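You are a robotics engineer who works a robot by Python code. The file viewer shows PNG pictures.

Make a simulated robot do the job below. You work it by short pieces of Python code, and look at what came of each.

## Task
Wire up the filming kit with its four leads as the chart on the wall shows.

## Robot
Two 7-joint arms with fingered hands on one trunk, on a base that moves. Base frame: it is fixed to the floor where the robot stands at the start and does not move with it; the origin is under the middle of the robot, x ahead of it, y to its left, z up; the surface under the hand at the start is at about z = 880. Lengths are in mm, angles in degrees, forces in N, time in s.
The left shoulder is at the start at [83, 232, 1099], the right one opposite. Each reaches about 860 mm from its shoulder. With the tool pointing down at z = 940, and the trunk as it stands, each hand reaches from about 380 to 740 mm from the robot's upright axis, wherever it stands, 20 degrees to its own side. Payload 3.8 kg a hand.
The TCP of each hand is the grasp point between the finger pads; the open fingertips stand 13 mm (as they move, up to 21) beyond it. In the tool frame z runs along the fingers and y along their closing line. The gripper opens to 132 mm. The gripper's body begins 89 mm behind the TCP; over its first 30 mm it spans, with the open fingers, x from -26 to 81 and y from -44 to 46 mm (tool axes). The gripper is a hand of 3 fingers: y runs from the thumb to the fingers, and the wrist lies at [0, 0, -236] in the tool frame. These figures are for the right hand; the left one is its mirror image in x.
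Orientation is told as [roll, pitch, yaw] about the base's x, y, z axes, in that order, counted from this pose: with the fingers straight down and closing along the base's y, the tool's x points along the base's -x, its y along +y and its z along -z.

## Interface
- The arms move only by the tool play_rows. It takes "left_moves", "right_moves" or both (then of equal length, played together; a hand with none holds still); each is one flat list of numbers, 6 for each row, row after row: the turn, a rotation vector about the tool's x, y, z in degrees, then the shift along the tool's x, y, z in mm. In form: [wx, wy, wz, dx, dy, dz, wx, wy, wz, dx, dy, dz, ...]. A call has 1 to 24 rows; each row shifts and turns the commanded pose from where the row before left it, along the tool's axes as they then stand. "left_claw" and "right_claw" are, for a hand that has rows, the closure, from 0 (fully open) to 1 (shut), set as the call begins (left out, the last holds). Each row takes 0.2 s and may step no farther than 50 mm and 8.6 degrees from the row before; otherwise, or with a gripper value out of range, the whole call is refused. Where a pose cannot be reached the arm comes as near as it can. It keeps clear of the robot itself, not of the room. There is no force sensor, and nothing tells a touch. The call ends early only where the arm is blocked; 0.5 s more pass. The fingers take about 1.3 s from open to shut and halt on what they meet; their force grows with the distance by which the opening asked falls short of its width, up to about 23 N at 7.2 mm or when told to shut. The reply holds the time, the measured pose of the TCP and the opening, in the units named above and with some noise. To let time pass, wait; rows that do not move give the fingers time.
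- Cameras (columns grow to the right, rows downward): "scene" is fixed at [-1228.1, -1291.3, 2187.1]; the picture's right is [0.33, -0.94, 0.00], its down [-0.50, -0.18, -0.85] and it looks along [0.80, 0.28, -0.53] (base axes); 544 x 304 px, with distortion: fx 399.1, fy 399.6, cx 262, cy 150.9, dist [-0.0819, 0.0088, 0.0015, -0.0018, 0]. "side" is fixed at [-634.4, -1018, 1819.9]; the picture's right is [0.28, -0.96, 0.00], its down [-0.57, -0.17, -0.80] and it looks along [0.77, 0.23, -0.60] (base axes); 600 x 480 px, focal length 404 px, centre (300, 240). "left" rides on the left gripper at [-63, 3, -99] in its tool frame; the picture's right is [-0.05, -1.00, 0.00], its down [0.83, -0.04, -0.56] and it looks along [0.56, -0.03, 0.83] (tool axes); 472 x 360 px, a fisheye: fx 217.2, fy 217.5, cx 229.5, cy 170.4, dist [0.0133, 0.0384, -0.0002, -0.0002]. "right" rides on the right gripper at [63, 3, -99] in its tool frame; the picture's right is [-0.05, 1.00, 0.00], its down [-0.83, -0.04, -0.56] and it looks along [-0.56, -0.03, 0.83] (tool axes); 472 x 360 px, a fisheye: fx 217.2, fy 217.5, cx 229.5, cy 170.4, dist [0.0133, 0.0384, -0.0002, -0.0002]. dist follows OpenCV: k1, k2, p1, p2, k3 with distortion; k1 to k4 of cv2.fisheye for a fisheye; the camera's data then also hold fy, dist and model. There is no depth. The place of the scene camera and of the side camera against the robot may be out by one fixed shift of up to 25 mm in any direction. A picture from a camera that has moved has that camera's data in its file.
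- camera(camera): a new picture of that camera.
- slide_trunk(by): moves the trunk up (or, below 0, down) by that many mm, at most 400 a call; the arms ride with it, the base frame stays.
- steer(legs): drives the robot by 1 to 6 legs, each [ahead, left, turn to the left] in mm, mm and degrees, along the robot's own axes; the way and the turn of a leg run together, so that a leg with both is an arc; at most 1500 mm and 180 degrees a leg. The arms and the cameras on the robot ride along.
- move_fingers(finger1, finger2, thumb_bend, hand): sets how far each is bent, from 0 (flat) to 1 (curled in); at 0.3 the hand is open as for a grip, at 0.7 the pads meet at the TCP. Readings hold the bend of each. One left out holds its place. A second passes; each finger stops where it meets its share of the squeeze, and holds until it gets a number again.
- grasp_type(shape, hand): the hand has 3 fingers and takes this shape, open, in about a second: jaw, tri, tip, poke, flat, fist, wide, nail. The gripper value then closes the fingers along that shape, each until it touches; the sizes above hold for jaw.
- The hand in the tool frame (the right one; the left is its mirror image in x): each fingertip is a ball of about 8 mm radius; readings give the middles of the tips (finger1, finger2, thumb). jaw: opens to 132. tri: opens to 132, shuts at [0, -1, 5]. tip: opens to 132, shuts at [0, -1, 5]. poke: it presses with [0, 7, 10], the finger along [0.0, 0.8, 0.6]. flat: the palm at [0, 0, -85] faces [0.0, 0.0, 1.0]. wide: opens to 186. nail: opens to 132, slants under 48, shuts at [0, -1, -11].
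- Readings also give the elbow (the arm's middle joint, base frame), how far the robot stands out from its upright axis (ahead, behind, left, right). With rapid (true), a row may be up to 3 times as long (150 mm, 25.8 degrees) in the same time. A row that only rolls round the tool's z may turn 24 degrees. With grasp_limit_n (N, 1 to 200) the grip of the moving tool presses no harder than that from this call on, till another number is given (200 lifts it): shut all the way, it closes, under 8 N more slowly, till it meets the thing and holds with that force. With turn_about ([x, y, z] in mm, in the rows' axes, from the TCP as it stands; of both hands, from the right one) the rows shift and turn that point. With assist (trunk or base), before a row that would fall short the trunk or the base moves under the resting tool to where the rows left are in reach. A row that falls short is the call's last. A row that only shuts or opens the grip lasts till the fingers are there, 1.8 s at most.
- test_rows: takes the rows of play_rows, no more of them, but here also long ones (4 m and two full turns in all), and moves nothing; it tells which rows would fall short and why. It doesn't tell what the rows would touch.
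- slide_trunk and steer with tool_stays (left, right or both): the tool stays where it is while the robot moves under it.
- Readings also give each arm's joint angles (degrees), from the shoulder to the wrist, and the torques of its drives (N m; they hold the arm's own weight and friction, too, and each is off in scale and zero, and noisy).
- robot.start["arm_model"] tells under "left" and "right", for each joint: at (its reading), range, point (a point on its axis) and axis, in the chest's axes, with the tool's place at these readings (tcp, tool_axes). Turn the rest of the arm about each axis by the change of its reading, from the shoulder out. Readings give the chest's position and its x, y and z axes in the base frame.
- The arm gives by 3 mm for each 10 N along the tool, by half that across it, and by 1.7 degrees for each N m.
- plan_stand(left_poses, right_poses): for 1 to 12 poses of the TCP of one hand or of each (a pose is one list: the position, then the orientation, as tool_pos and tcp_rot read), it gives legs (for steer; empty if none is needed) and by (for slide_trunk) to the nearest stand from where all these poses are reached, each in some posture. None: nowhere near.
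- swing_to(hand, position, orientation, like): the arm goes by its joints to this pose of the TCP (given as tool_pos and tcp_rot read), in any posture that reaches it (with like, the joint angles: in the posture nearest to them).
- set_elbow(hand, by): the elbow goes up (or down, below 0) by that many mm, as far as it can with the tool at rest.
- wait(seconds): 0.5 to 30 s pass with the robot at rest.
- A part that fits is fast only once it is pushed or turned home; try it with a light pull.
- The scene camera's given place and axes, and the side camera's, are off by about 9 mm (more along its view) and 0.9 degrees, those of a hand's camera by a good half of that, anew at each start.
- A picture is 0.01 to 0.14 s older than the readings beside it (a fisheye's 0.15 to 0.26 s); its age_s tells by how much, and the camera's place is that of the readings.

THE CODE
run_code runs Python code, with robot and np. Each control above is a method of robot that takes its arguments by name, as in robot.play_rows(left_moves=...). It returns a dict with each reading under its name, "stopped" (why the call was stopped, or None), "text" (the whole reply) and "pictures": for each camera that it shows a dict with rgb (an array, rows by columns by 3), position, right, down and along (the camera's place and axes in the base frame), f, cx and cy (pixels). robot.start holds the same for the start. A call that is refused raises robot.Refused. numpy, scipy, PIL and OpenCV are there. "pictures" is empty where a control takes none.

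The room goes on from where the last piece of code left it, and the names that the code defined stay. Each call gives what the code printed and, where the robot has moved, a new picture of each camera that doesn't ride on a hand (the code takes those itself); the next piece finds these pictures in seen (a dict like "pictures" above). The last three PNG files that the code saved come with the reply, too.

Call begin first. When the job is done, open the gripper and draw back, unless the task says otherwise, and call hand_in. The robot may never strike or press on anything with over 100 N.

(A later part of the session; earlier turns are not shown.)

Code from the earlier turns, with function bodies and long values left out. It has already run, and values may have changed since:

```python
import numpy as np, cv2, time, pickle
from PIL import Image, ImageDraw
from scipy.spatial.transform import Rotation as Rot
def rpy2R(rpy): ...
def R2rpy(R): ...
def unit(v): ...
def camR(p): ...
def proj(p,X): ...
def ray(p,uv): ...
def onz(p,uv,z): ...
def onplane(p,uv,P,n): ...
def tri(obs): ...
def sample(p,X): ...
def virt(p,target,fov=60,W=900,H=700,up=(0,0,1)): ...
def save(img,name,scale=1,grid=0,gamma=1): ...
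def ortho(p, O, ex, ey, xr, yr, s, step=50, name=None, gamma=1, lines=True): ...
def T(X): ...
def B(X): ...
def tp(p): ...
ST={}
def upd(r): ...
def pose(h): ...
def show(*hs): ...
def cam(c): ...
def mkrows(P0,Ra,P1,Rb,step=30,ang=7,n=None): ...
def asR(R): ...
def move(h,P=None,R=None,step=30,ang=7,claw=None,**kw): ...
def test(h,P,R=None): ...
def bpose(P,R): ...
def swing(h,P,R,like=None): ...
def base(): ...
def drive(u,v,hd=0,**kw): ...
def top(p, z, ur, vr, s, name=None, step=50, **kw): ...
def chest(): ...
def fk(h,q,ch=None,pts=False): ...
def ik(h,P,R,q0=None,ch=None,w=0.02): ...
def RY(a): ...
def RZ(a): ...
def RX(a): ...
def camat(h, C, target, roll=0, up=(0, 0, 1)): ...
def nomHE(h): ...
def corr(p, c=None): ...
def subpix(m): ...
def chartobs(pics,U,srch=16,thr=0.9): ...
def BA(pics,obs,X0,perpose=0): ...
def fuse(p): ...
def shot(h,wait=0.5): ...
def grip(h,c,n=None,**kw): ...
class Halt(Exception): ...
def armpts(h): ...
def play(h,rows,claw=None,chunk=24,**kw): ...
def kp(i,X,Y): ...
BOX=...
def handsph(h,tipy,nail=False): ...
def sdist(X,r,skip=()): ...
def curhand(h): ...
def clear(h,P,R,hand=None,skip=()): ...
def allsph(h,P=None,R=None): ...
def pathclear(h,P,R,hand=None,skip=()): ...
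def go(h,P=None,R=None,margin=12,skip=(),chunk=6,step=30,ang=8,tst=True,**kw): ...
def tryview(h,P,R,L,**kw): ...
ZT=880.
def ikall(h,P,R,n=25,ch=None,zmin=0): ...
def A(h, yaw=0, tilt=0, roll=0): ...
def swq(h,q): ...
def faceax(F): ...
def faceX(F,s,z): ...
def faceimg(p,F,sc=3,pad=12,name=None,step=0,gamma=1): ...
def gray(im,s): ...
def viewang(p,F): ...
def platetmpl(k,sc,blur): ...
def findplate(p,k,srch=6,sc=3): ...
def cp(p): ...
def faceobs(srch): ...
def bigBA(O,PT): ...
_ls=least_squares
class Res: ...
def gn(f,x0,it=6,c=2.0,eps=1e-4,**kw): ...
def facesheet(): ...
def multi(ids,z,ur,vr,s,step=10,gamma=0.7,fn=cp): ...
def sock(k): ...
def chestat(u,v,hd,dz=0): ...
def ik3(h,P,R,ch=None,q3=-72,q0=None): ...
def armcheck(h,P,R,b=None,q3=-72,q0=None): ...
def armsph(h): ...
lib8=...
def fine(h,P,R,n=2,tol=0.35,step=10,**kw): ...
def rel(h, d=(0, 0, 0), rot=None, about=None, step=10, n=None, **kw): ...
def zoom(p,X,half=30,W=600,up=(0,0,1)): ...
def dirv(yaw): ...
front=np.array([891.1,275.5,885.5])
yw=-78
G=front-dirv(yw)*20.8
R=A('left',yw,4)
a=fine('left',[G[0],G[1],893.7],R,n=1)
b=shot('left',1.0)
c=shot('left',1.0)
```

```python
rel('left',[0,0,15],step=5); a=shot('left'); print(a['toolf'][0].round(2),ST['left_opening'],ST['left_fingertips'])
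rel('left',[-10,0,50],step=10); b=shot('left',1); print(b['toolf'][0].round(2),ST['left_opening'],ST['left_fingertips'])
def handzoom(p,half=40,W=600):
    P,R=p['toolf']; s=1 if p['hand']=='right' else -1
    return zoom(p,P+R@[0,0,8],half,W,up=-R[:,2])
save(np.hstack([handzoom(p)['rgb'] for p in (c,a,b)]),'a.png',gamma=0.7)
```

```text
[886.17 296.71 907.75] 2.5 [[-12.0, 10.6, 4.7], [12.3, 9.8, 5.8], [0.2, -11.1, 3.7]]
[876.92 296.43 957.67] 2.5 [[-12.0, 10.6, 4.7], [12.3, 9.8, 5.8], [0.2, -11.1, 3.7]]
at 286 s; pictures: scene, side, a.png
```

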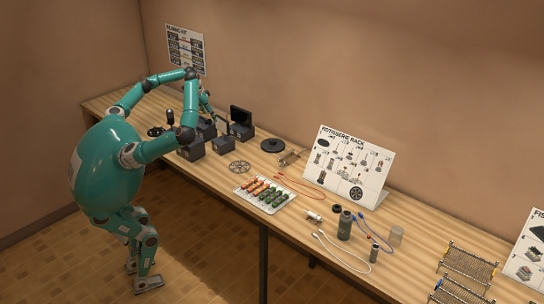

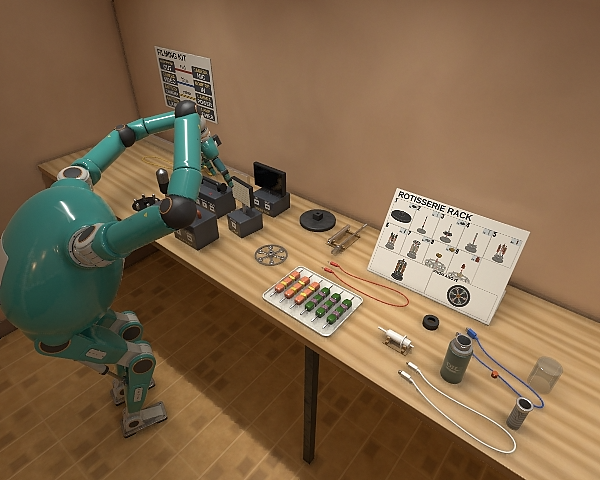

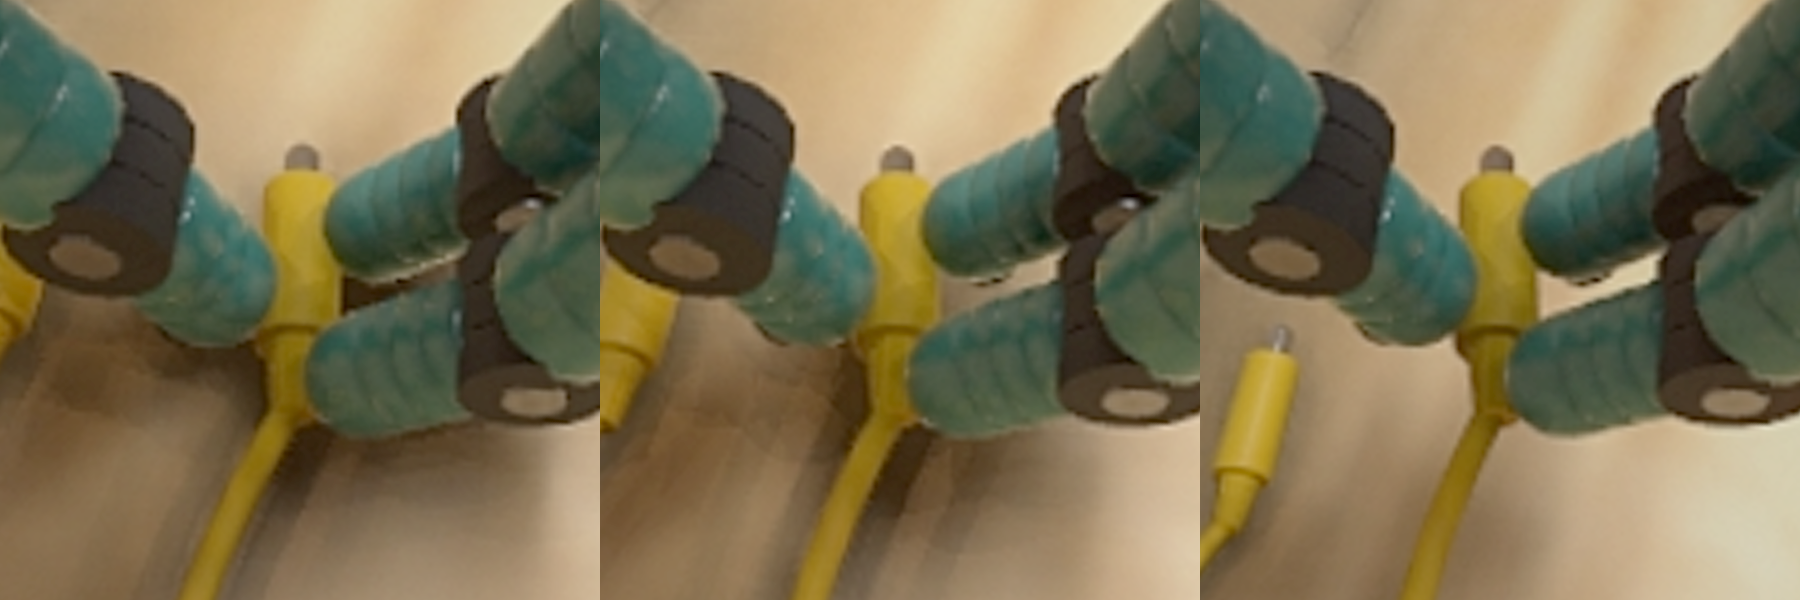

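```python
def handdist(Pl=None,Rl=None,Pr=None,Rr=None):
    X,r=allsph('left',Pl,Rl); Y,s=allsph('right',Pr,Rr)
    return float((np.linalg.norm(X[:,None]-Y[None],axis=2)-r[:,None]-s[None]).min().round(1))
go('left',[820,420,1050],A('left',-70,4),step=20)
go('left',[600,500,1130],A('left',-20,10),step=20); show('left')
r=drive(40,300,0,tool_stays='left'); show()
grip('right',0)
PM=np.array([540,480,1130.])
go('left',PM,A('left',0,4),step=20)
Pr=PM+[0,-100,-15]; Rr=A('right',90,35); print(handdist(Pr=Pr,Rr=Rr),armcheck('right',Pr,Rr),clear('right',Pr,Rr))
```

```text
left pos [ 598.8  499.  1128.8] rpy [ -0.1   9.9 160. ] open 0.0 q [111, 132, -50, 108, 120, -111, -78] elb [ 339.  629. 1201.]
base [162. 127.] -17.7 trunk [-382.0, 100.0] t 293.4
left pos [ 593.6  502.4 1129.6] rpy [  0.1   9.8 160.9] open 0.0 q [124, 62, -52, 81, 97, -114, -59] elb [ 384.  696. 1198.]
right pos [ 529.2   78.  1199.3] rpy [  0.1 -20.    0.5] open 89.4 q [142, 77, -67, 96, 106, -110, -35] elb [ 316. -137. 1260.]
base [ 34. 301.] 0.4 trunk [-383.0, 99.0] t 298.4
64.4 ([133, 49, -72, 84, 124, -72, -112], np.float64(0.0), [409.0, -11.0, 1224.0], 118, 'michead') (106.1, 'michead', [70, -6, -110])
at 300 s; pictures: scene, side
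```

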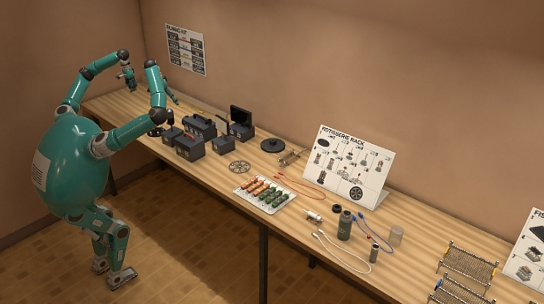

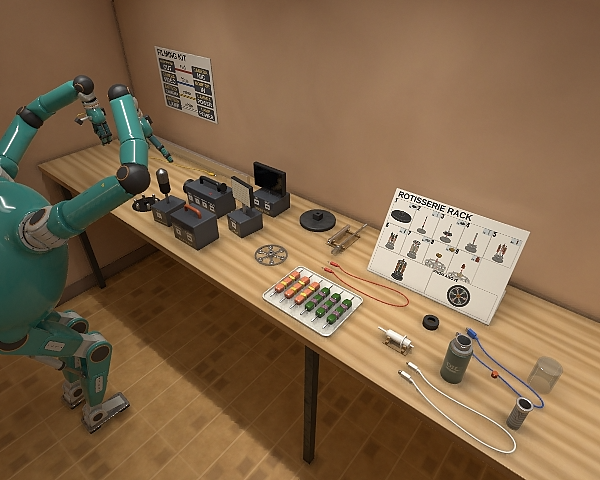

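```python
print(ST['left_fingertips'])
grip('left',0.0)
go('left',[640,460,1100],A('left',0,5))
a=shot('left'); save(a['rgb'][::-1,::-1],'a.png',2)
top(a,885,(500,1000),(200,850),2,'b.png',50)
```

```text
[[-11.8, 2.7, 2.4], [11.8, 2.6, 4.1], [-0.2, -0.7, 0.8]]
at 304 s; pictures: scene, side, a.png, b.png
```

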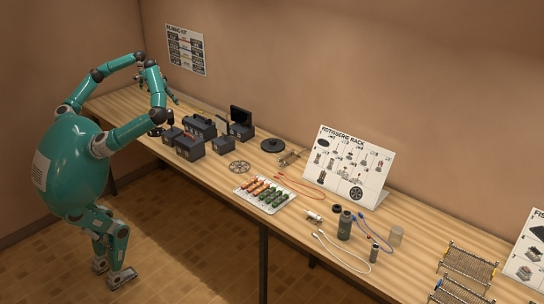

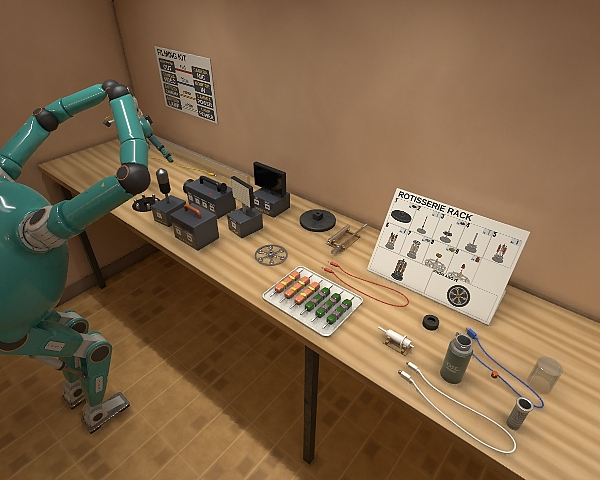

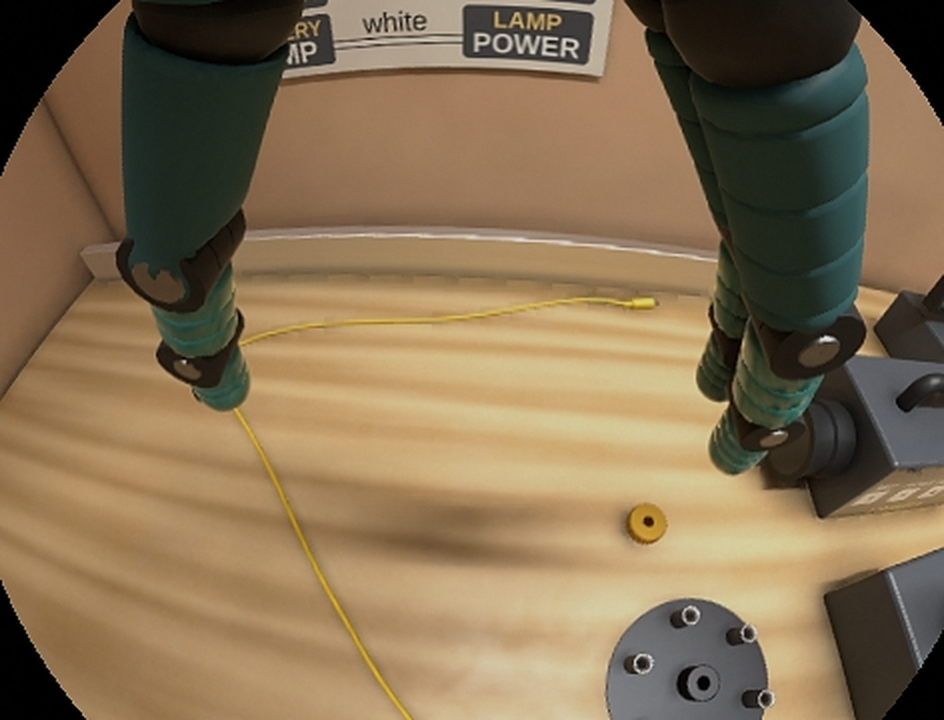

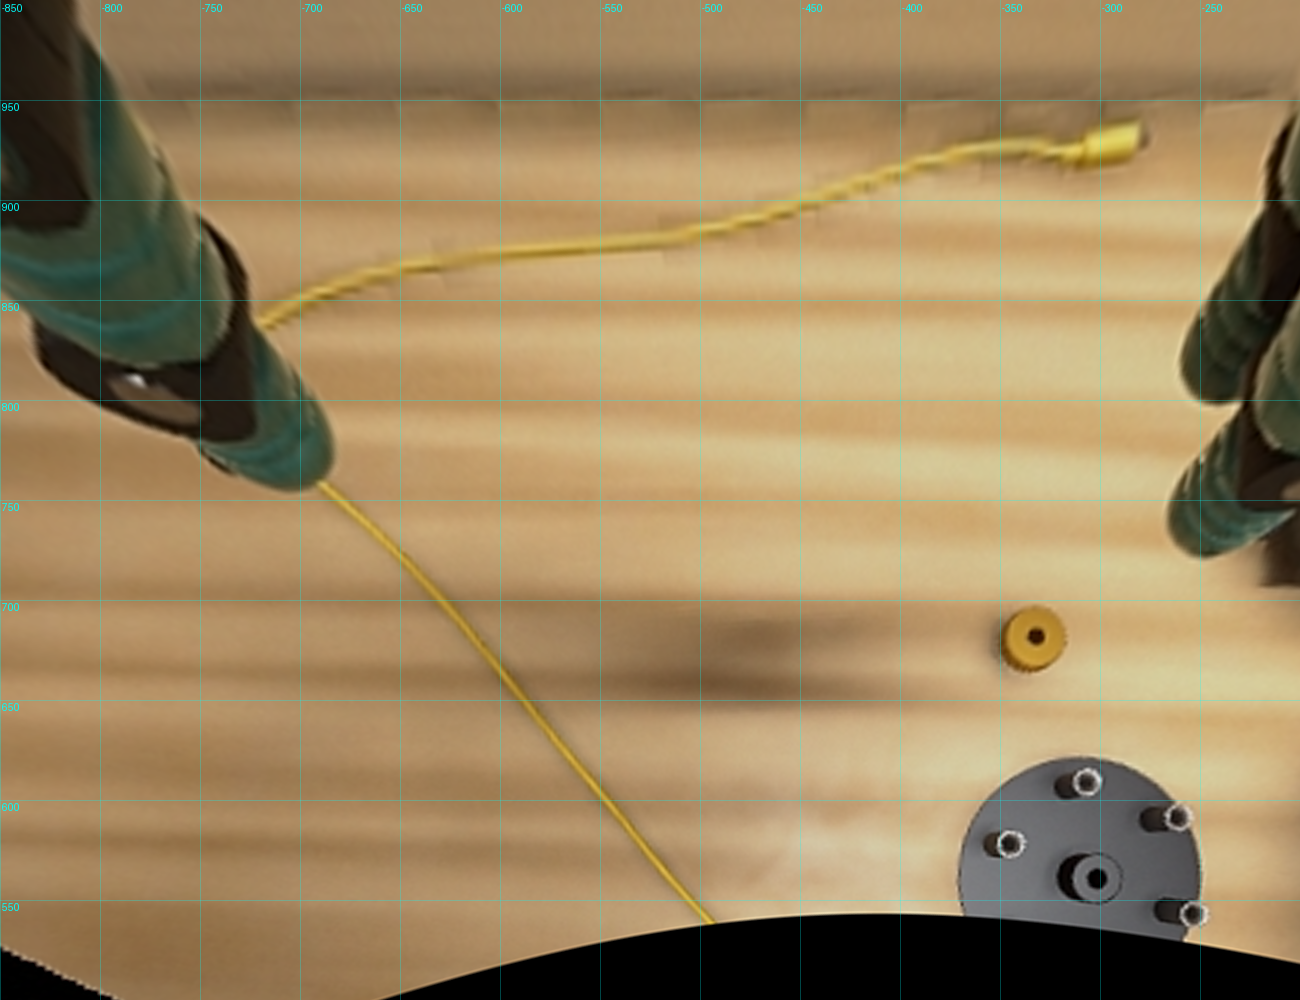

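```python
go('left',[480,440,1050],A('left',-20,0))
a=shot('left'); save(a['rgb'][::-1,::-1],'a.png',2)
top(a,885.5,(400,650),(300,600),3.5,'b.png',50)
```

```text
at 306 s; pictures: scene, side, a.png, b.png
```

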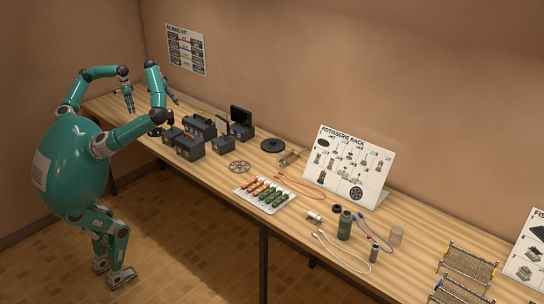

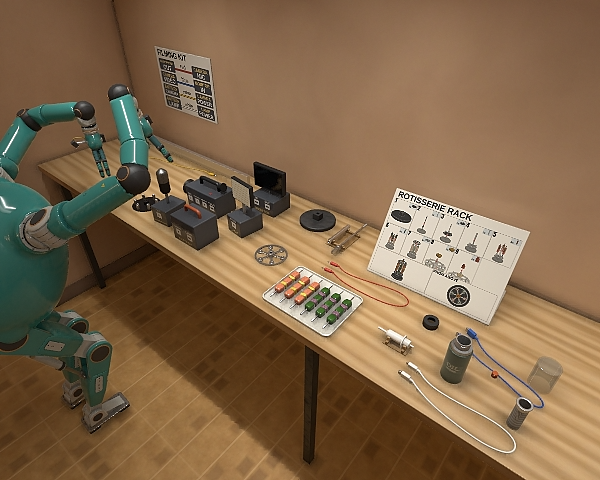

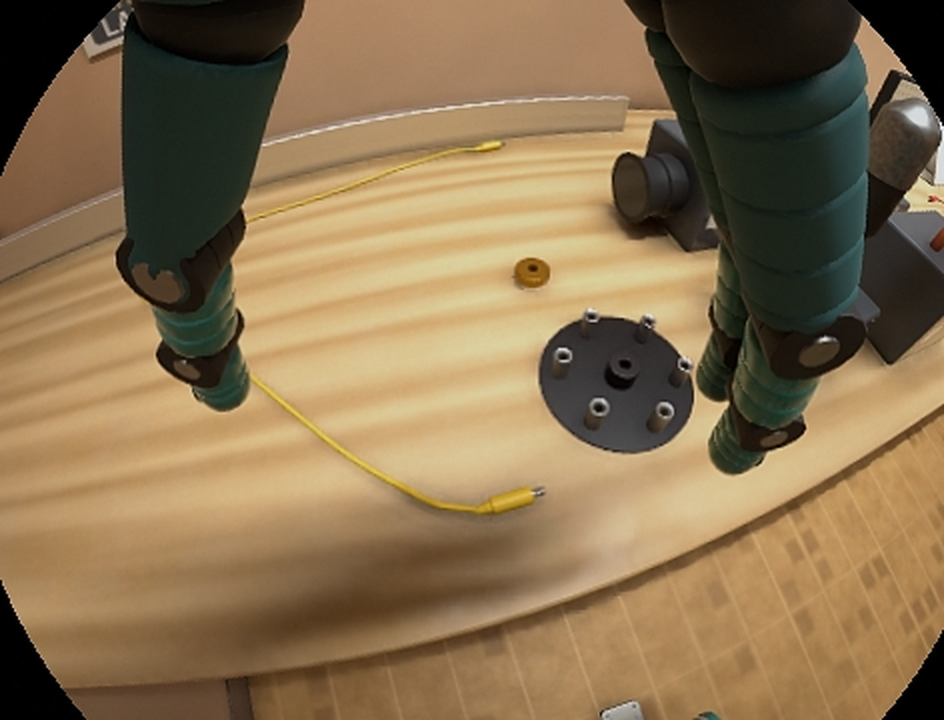

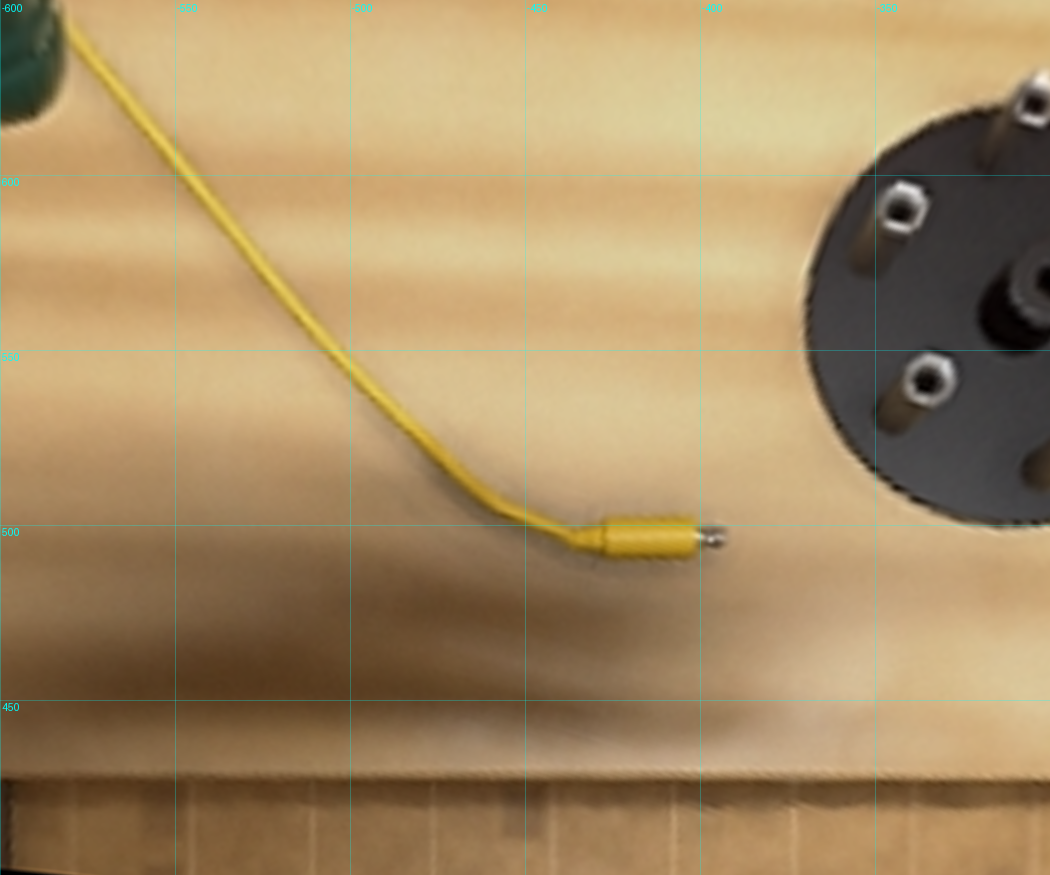

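```python
upd(robot.grasp_type(shape='nail',hand='left'))
grip('left',0.82); print(ST['left_opening'],ST['left_fingertips'])
front=np.array([496.7,401.5,885.5]); yw=-90
G=front-dirv(yw)*20.5; R=A('left',yw,0)
print(armcheck('left',[G[0],G[1],880],R),clear('left',[G[0],G[1],880],R,skip=('table',)))
go('left',[G[0],G[1],960],R); 
a=fine('left',[G[0],G[1],905],R); print(a['toolf'][0].round(2)); show('left')
save(a['rgb'][::-1,::-1],'a.png',2)
top(a,885.5,(460,540),(370,460),10,'b.png',10,lines=False,gamma=0.8)
```

```text
23.1 [[-12.2, 17.7, -10.9], [12.1, 17.2, -10.8], [-0.1, -20.2, -12.2]]
([109, 61, -72, 113, 95, -89, -104], np.float64(0.0), [397.0, 704.0, 1117.0], 153, 'disc') (42.6, 'disc', [0, -58, -45])
[496.44 423.04 906.02]
left pos [495.8 422.8 906.9] rpy [ 0.1  0.  89.8] open 23.9 q [113, 62, -72, 112, 99, -91, -104] elb [ 395.  707. 1133.]
base [ 34. 301.] 0.4 trunk [-383.0, 99.0] t 315.7
at 316 s; pictures: scene, side, a.png, b.png
```

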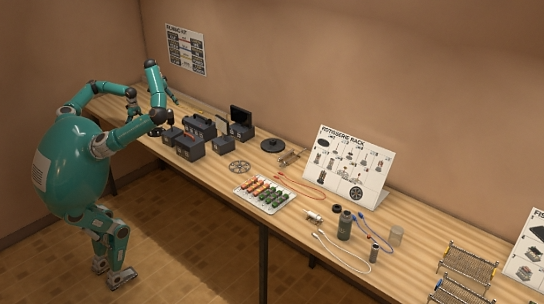

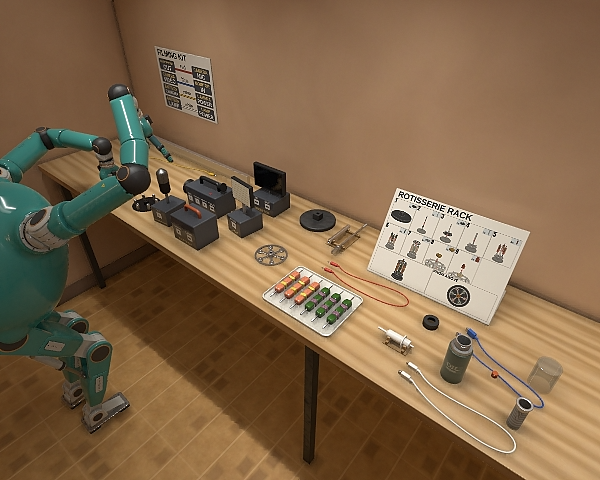

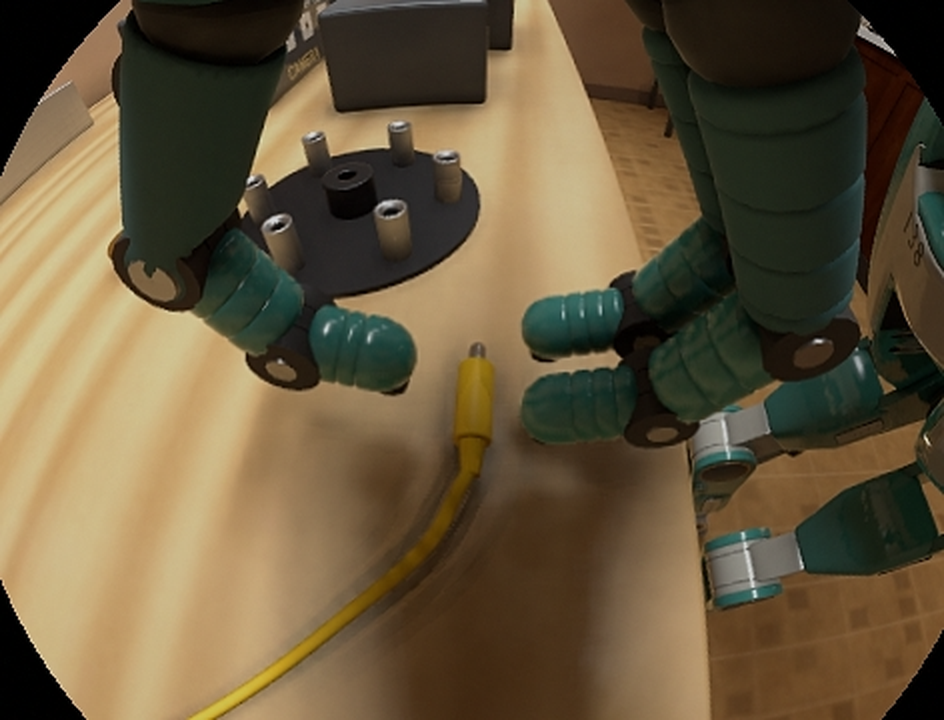

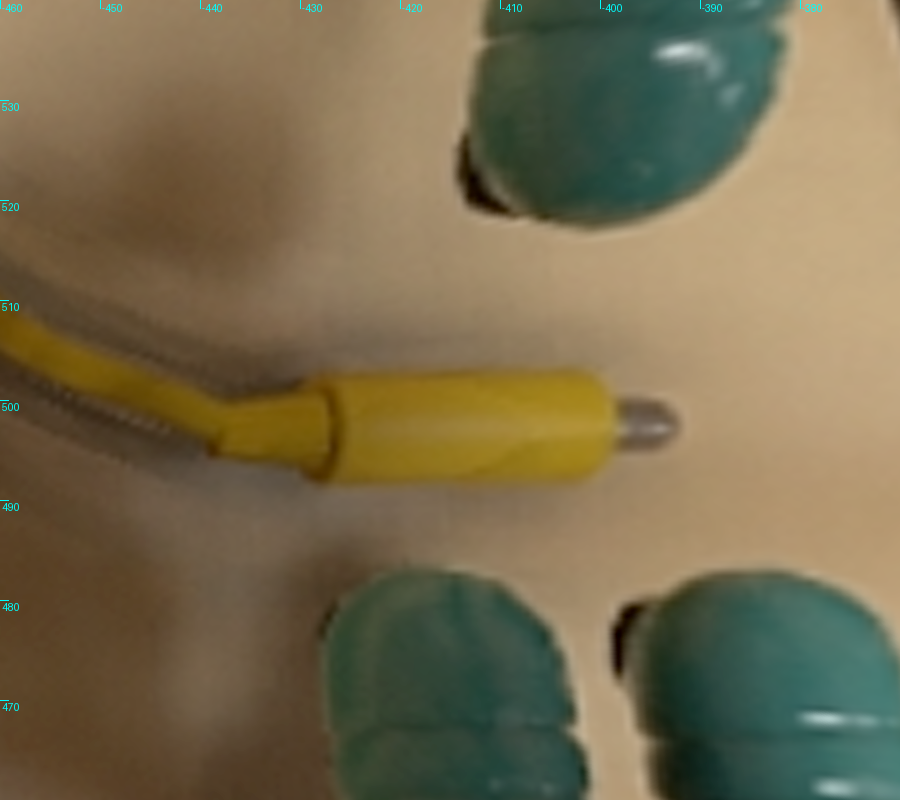

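```python
def descend(h,G,R,z0,z1,dz=1.5):
    fine(h,[G[0],G[1],z0],R,n=1); out=[]
    P,Ra=pose(h); zc=z0
    while zc>z1+1e-6:
        play(h,[[0,0,0]+list(Ra.T@[0,0,-dz])]); zc-=dz
        p=fuse(cam(h)); out.append((round(zc,1),round(float(p['toolf'][0][2]),1),round(float(np.array(ST[h+'_fingertips'])[:,2].mean()),1)))
    print(out); return p
G=np.array([497.3,402.3+20.5,0])
a=descend('left',G,R,886,877)
a=shot('left'); print(a['toolf'][0].round(2),ST['left_opening'],ST['left_fingertips'])
grip('left',1.0,grasp_limit_n=5); b=shot('left',1.0); print(b['toolf'][0].round(2),ST['left_opening'],ST['left_fingertips'],ST['left_bend'])
def handzoom(p,half=40,W=600,z=-5):
    P,R=p['toolf']; return zoom(p,P+R@[0,0,z],half,W,up=-R[:,2])
save(np.hstack([handzoom(p)['rgb'] for p in (a,b)]),'a.png',gamma=0.7)
```

```text
[(884.5, 884.2, -11.4), (883.0, 883.0, -11.4), (881.5, 882.0, -11.4), (880.0, 879.2, -11.4), (878.5, 878.6, -11.4), (877.0, 876.5, -11.4)]
[498.12 423.02 876.52] 23.9 [[-11.6, 18.2, -10.7], [12.2, 20.1, -11.2], [-0.1, -20.2, -12.2]]
[498.12 422.9  876.57] 5.8 [[-12.4, 9.6, -10.4], [12.0, 10.0, -11.3], [0.2, -12.9, -12.1]] [0.74, 0.74, 0.57]
at 323 s; pictures: scene, side, a.png
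```

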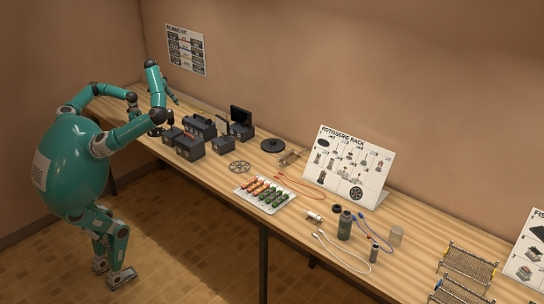

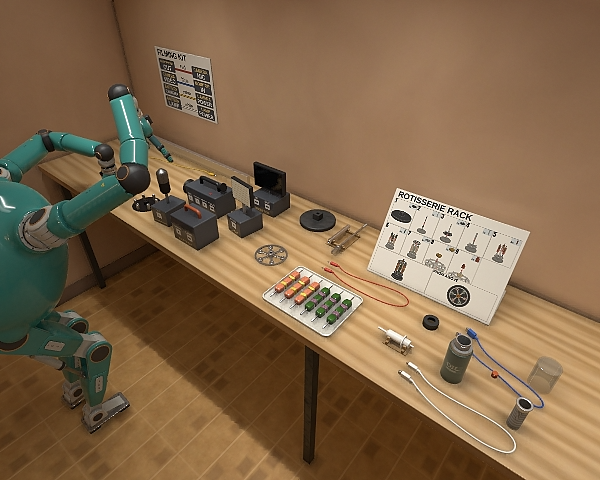

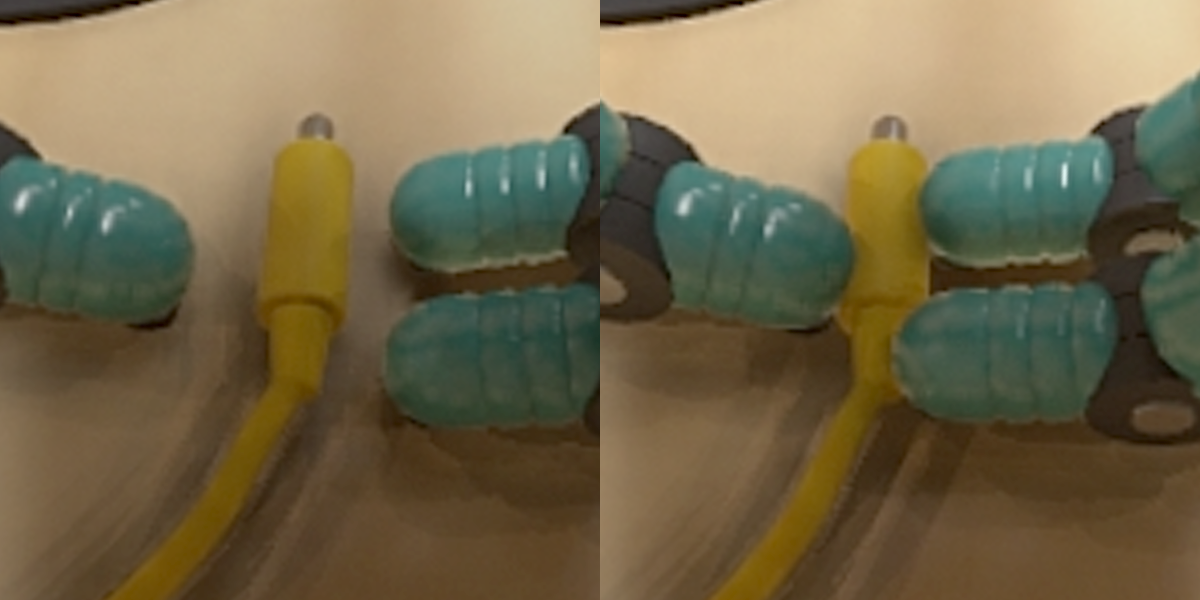

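```python
rel('left',[0,0,80],step=8); c=shot('left'); print(c['toolf'][0].round(2),ST['left_opening'],ST['left_fingertips'])
Pl=c['toolf'][0]
for Pr,Rr in [(Pl+[-15,-85,-5],A('right',80,45)),(Pl+[-45,-70,0],A('right',55,45))]:
    print(handdist(Pr=Pr,Rr=Rr),armcheck('right',Pr,Rr),clear('right',Pr,Rr))
save(np.hstack([handzoom(p)['rgb'] for p in (b,c)]),'a.png',gamma=0.7)
```

```text
[497.73 422.61 957.58] 5.0 [[-11.6, 8.5, -11.6], [12.0, 10.0, -11.3], [0.2, -12.9, -12.1]]
54.2 ([109, 65, -72, 123, 94, -43, -86], np.float64(0.0), [386.0, -118.0, 1126.0], 44, 'michead') (16.4, 'disc', [0, -74, 4])
39.6 ([113, 58, -72, 138, 59, -61, -28], np.float64(0.0), [408.0, -79.0, 1135.0], 116, 'bat') (21.4, 'disc', [0, -74, 4])
at 326 s; pictures: scene, side, a.png
```

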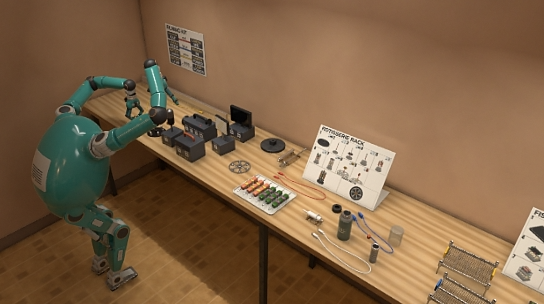

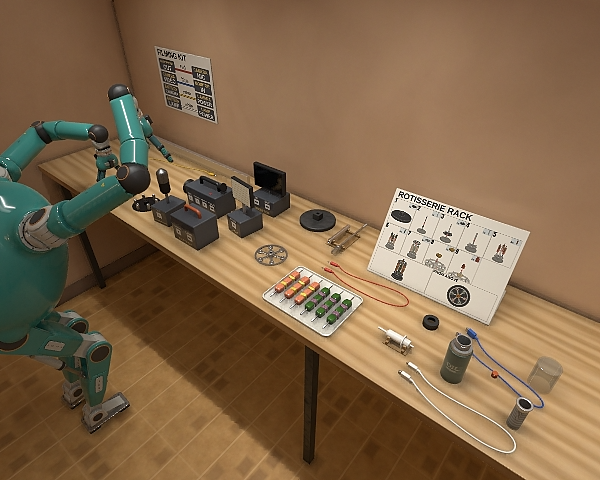

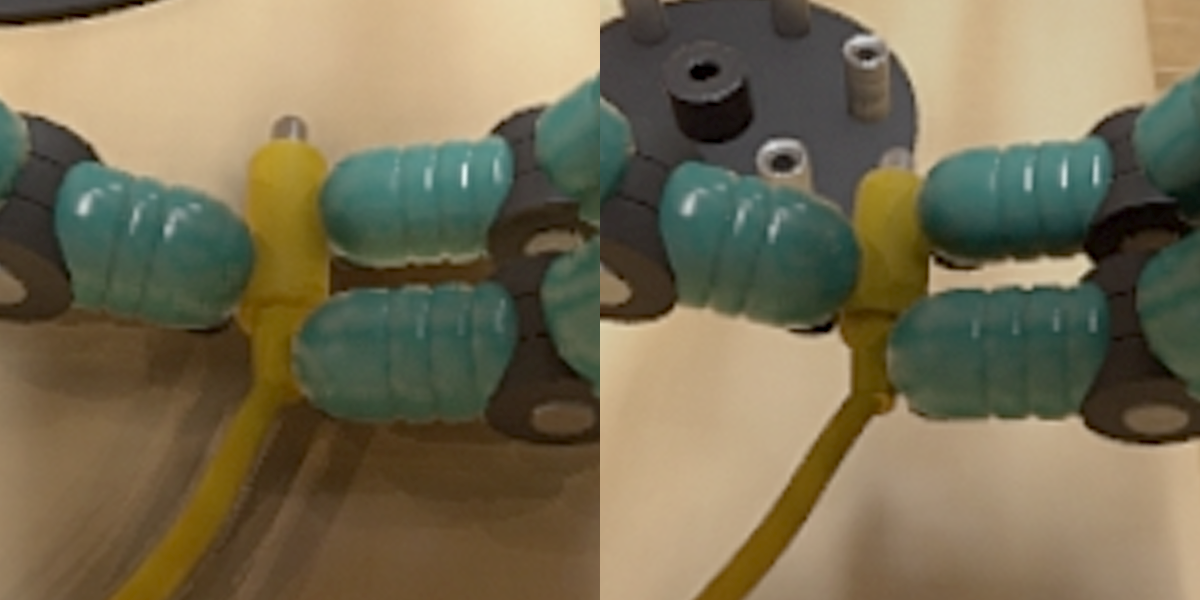

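```python
drive(-70,330,0,tool_stays='left')
Pl=pose('left')[0]; Pr,Rr=(Pl+[-20,-85,-5],A('right',70,45))
print(handdist(Pr=Pr,Rr=Rr),armcheck('right',Pr,Rr),clear('right',Pr,Rr))
go('right',[380,250,1120],A('right',45,35)); go('right',Pr,Rr)
d=shot('right'); e=fuse(cam('left')); print(ST['left_opening'],ST['left_fingertips']); show()
save(np.hstack([zoom(d,Pl+[0,-5,8],45,800)['rgb'],handzoom(e,40,800)['rgb']]),'a.png',gamma=0.7)
```

```text
44.6 ([108, 64, -72, 108, 97, -44, -92], np.float64(0.0), [287.0, -85.0, 1119.0], 76, 'michead') (16.0, 'disc', [0, -74, 4])
move off by [-2.4 -1.2 -1.6] 0.4
move off by [3.  1.9 0.7] 0.5
5.0 [[-11.6, 8.5, -11.6], [12.0, 10.0, -11.3], [0.2, -12.9, -12.1]]
left pos [499.2 423.6 957.6] rpy [-0.2  0.1 90. ] open 5.0 q [119, 50, -71, 82, 98, -98, -120] elb [ 325.  662. 1149.]
right pos [482.  339.9 953.4] rpy [  0.5 -45.1  69.4] open 131.7 q [104, 62, -65, 107, 94, -49, -91] elb [ 289.  -83. 1096.]
base [-63. 331.] 0.2 trunk [-384.0, 97.0] t 333.8
at 334 s; pictures: scene, side, a.png
```

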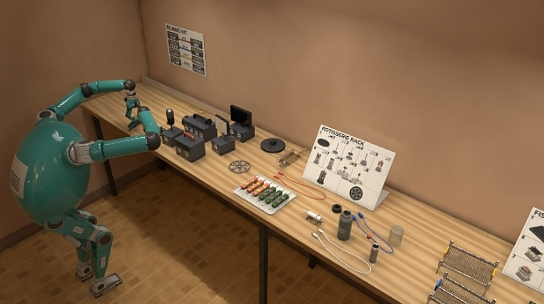

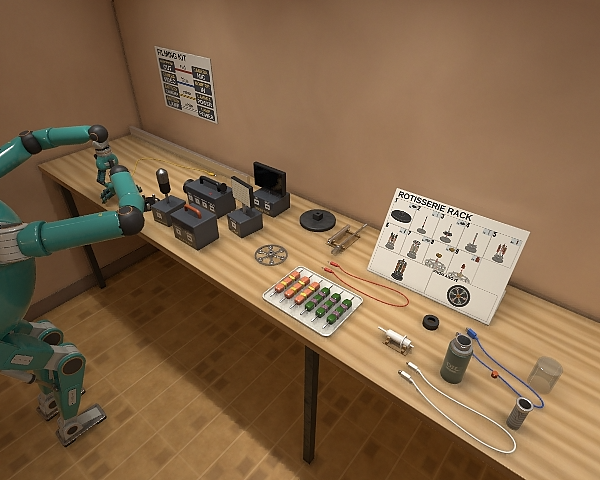

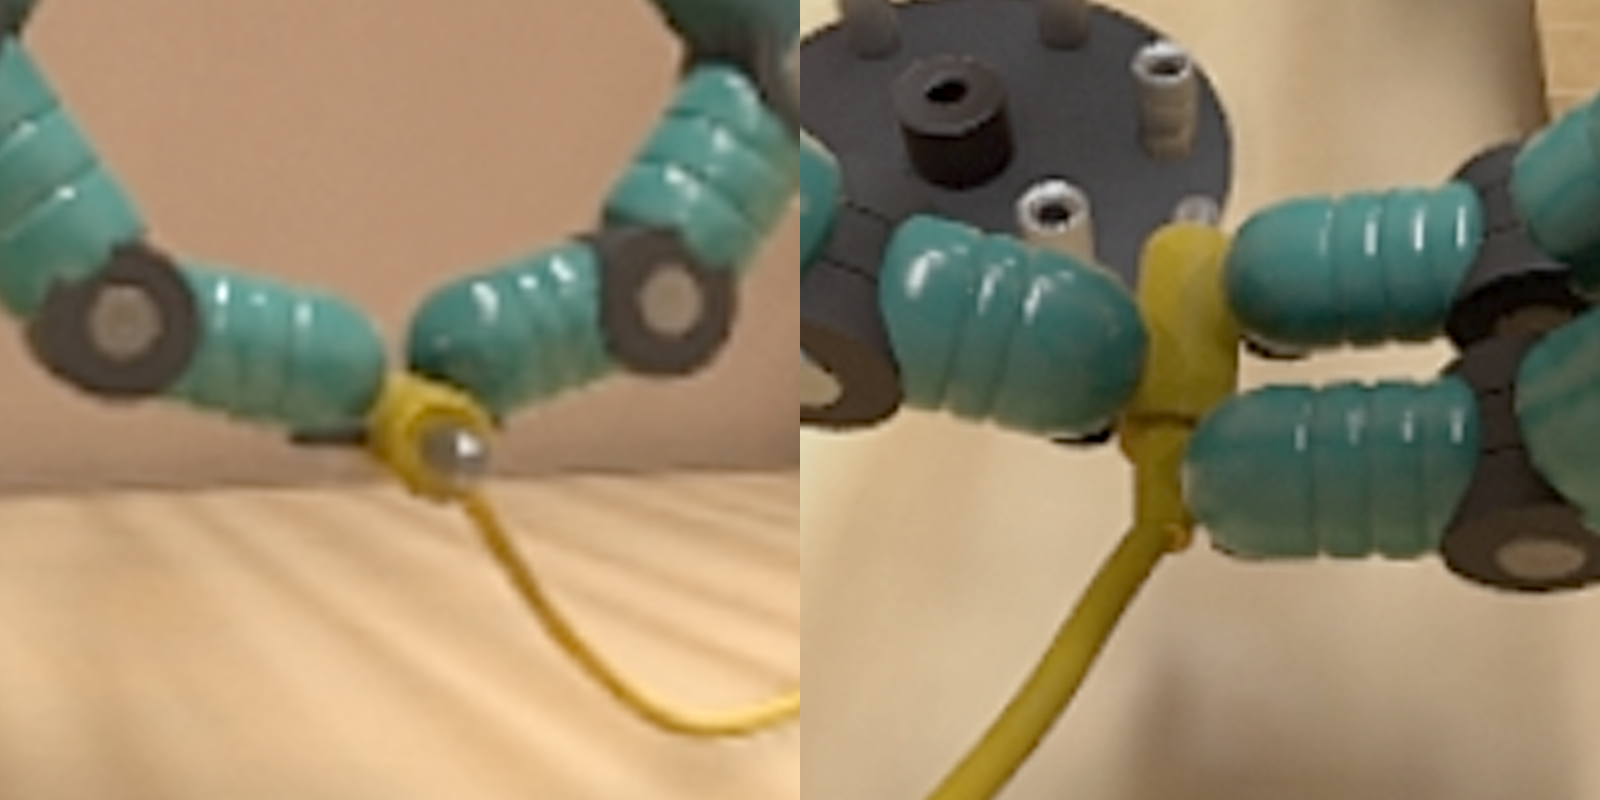

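```python
lib9 = r'''
from scipy.spatial import ConvexHull
# plug frame: origin at the middle of the body's front face, x forward, z up
def cylpts(x0,x1,r0,r1=None,n=32):
    a=np.linspace(0,2*np.pi,n,endpoint=False); r1=r0 if r1 is None else r1
    return np.vstack([np.c_[np.full(n,x),r*np.cos(a),r*np.sin(a)] for x,r in[(x0,r0),(x1,r1)]])
def boxpts(x0,x1,w,h,r=0.):
    a=np.linspace(0,np.pi/2,5); q=[]
    for k,(sy,sz) in enumerate([(1,1),(-1,1),(-1,-1),(1,-1)]):
        b=a+k*np.pi/2; q.append(np.c_[sy*(w/2-r)+r*np.cos(b),sz*(h/2-r)+r*np.sin(b)])
    q=np.vstack(q); return np.vstack([np.c_[np.full(len(q),x),q] for x in(x0,x1)])
def pinpts(L,r):
    return np.vstack([cylpts(0,L-r,r)]+[cylpts(L-r+r*np.sin(t),L-r+r*np.sin(t),max(r*np.cos(t),.01)) for t in np.linspace(0.3,1.57,5)])
PLUG={'yellow':dict(body=cylpts(-26,0,5.5),pin=pinpts(10,2.75),relief=cylpts(-36,-26,2.8,3.9),L=10)}
def plugR(yaw,pitch=0,roll=0): return RZ(yaw)@RY(-pitch)@RX(roll)     # pitch>0: tip up
def handframe(h,P,R):  # frame with x forward (away from the camera), z up along the hand
    return P,R@(A(h).T)
def plugworld(h,tool,x):
    P,H=handframe(h,*tool); return P+H@x[:3],H@plugR(*x[3:6])
def overlay(v,M,O,Rp,col=(255,0,0),gamma=0.7,rings=True):
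    im=Image.fromarray((255*(v['rgb']/255.)**gamma).astype(np.uint8)); d=ImageDraw.Draw(im)
    for k in('body','pin','relief'):
        uv=proj(v,O+M[k]@Rp.T); hl=uv[ConvexHull(uv).vertices]; d.line([tuple(q) for q in hl]+[tuple(hl[0])],fill=col,width=1)
        if k=='body' and rings:
            n=len(uv)//2
            for s in(uv[:n],uv[n:]):
                for q in s: d.ellipse([q[0]-.8,q[1]-.8,q[0]+.8,q[1]+.8],fill=col)
    return np.array(im)
def colmask(rgb,kind):
    f=rgb.astype(np.float32)+2; r,g,b=f[...,0],f[...,1],f[...,2]
    if kind=='yellow': m=(0.36-b/g)/0.22*1.0+0.5; m=np.clip(m,0,1)*(r>g*0.95)
    elif kind=='red': m=np.clip((0.50-g/r)/0.25+0.5,0,1)
    elif kind=='blue': m=np.clip((b/np.maximum(g,r)-1.25)/0.5+0.5,0,1)
    else: m=np.clip((b/r-0.78)/0.15+0.5,0,1)*np.clip((r/g-0.92)/0.08+0.5,0,1)*np.clip((g-95)/30+0.5,0,1)
    fing=(g>r*1.03)&(kind!='blue' or b<g*1.2)|((f.max(-1)<70)&(f.max(-1)-f.min(-1)<22))
    return m,fing&(m<0.5)
def polysd(uv,G):
    eq=ConvexHull(uv).equations; return (G@eq[:,:2].T+eq[:,2]).max(-1)
def fitplug(kind,views,x0,poser,half=36,prior=None,M=None,W=120,show_=True,name='a.png',Wd=500):
    M=M or PLUG[kind]; x0=np.array(x0,float); prior=np.array([3,3,3,10,10,0.1] if prior is None else prior,float); x=x0.copy()
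    G=np.stack(np.meshgrid(np.arange(W),np.arange(W)),-1).reshape(-1,2).astype(float)
    for soft in(3.,1.5,0.9):
        D=[]
        for i,p in enumerate(views):
            O,Rp=poser(i,x); v=zoom(p,O+Rp@[-12,0,0],half,W); m,fg=colmask(v['rgb'],kind.split('_')[0])
            fg=cv2.dilate(fg.astype(np.uint8),np.ones((3,3),np.uint8))>0
            sd=np.minimum(polysd(proj(v,O+M['body']@Rp.T),G),polysd(proj(v,O+M['relief']@Rp.T),G))
            ends=proj(v,O+np.array([[M['relief'][:,0].min()+2,0,0]])@Rp.T)[0]
            pin=polysd(proj(v,O+M['pin']@Rp.T),G)
            k=(np.abs(sd)<4*soft+2)&(np.linalg.norm(G-ends,axis=1)>12)&(pin>1.5)
            D.append((v,G[k],m.ravel()[k],fg.ravel()[k]))
        def f(x):
            r=[]
            for i,(v,g,m,fg) in enumerate(D):
                O,Rp=poser(i,x); sd=np.minimum(polysd(proj(v,O+M['body']@Rp.T),g),polysd(proj(v,O+M['relief']@Rp.T),g))
                s=1/(1+np.exp(np.clip(sd/soft*1.7,-30,30))); e=s-m; r.append(np.where(fg,np.minimum(e,0)+0.15*np.maximum(e,0),e))
            return np.r_[np.concatenate(r),(x-x0)/prior]
        s=_ls(f,x,diff_step=None,x_scale='jac',max_nfev=25); x=s.x
    if show_: showplug(M,views,x,poser,half,name,Wd)
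    return x
def showplug(M,views,x,poser,half=36,name='a.png',Wd=500,cols=4):
    ims=[]
    for i,p in enumerate(views):
        O,Rp=poser(i,x); ims.append(overlay(zoom(p,O+Rp@[-10,0,0],half,Wd),M,O,Rp,(255,0,255)))
    cols=min(cols,len(ims))
    while len(ims)%cols: ims.append(np.zeros_like(ims[0]))
    save(np.vstack([np.hstack(ims[i:i+cols]) for i in range(0,len(ims),cols)]),name)
'''
open('lib9.py','w').write(lib9); exec(lib9)
views=[e,d]; tools=[e['toolf'],e['toolf']]
x=fitplug('yellow',views,[21,0,2,-4,-10,0],lambda i,x:plugworld('left',tools[i],x),Wd=800); print(x.round(2))
```

```text
[18.8   0.85  3.98 -4.   -6.38  0.  ]
at 334 s; pictures: a.png
```

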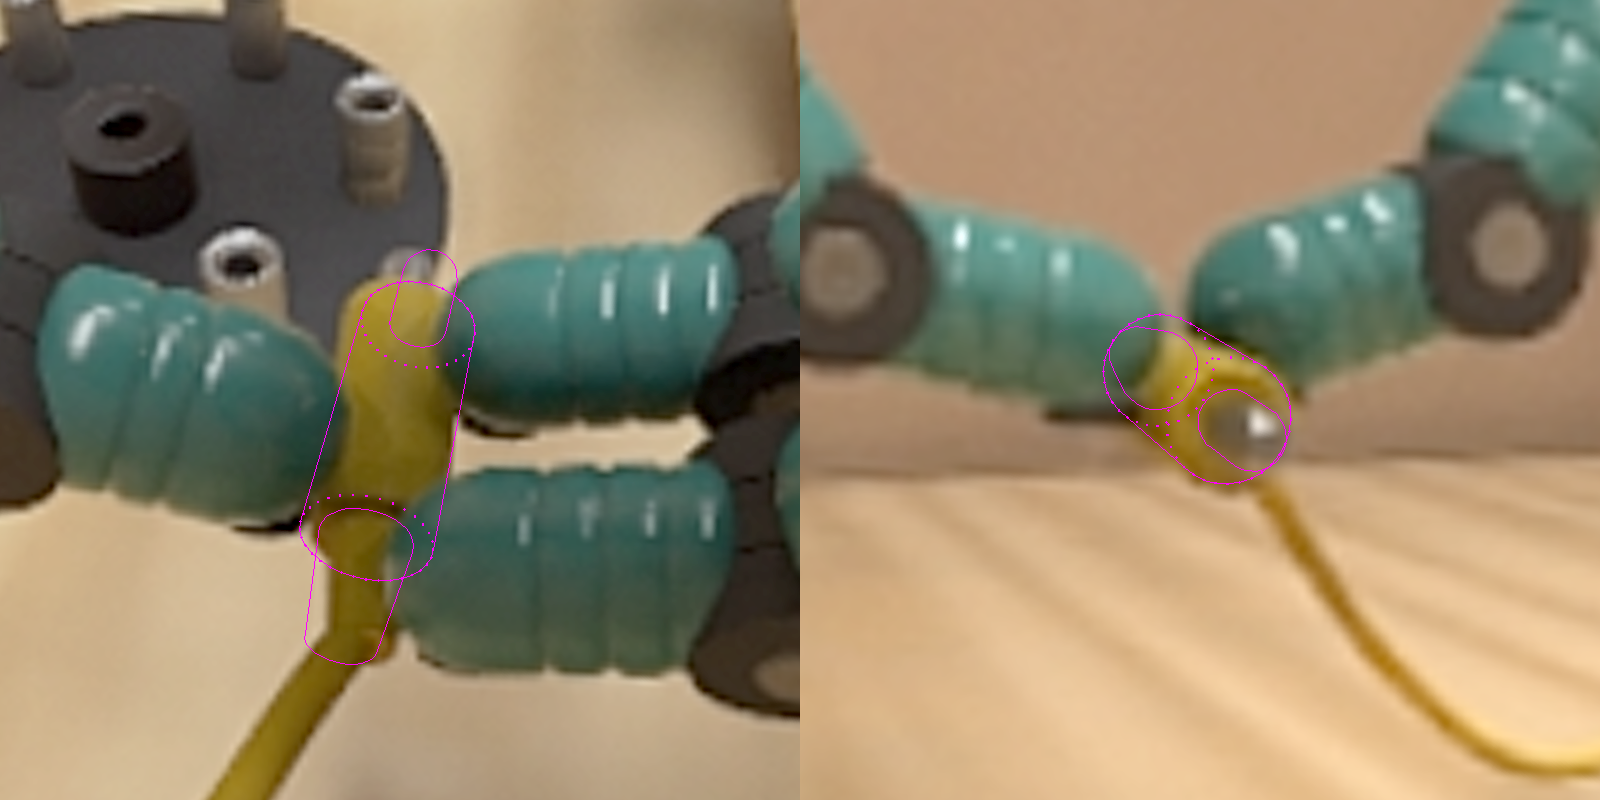

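```python
def lm(f,x0,it=25,eps=2e-2):
    x=np.array(x0,float); r=f(x); lam=1e-3
    for k in range(it):
        J=np.stack([(f(x+eps*np.eye(len(x))[j])-r)/eps for j in range(len(x))],1); H=J.T@J; g=J.T@r
        for t in range(8):
            dx=-np.linalg.solve(H+lam*np.diag(np.diag(H)+1e-9),g); r2=f(x+dx)
            if r2@r2<r@r: x=x+dx; r=r2; lam/=4; break
            lam*=5
        else: break
        if np.abs(dx).max()<0.01: break
    s=Res(); s.x=x; s.fun=r; s.jac=J; return s
lib9=lib9.replace("s=_ls(f,x,diff_step=None,x_scale='jac',max_nfev=25)","s=lm(f,x)"); exec(lib9)
x=fitplug('yellow',views,[21,0,2,-2,-10,0],lambda i,x:plugworld('left',tools[i],x),Wd=800); print(x.round(2))
ims=[]
for i,p in enumerate(views):
    O,Rp=plugworld('left',tools[i],x); v=zoom(p,O+Rp@[-10,0,0],36,400); m,fg=colmask(v['rgb'],'yellow'); ims.append(np.stack([m*255,m*255,fg*160],-1).astype(np.uint8))
save(np.hstack(ims),'b.png')
```

```text
[18.88  1.09  3.65 -3.05 -7.65  0.  ]
at 334 s; pictures: a.png, b.png
```

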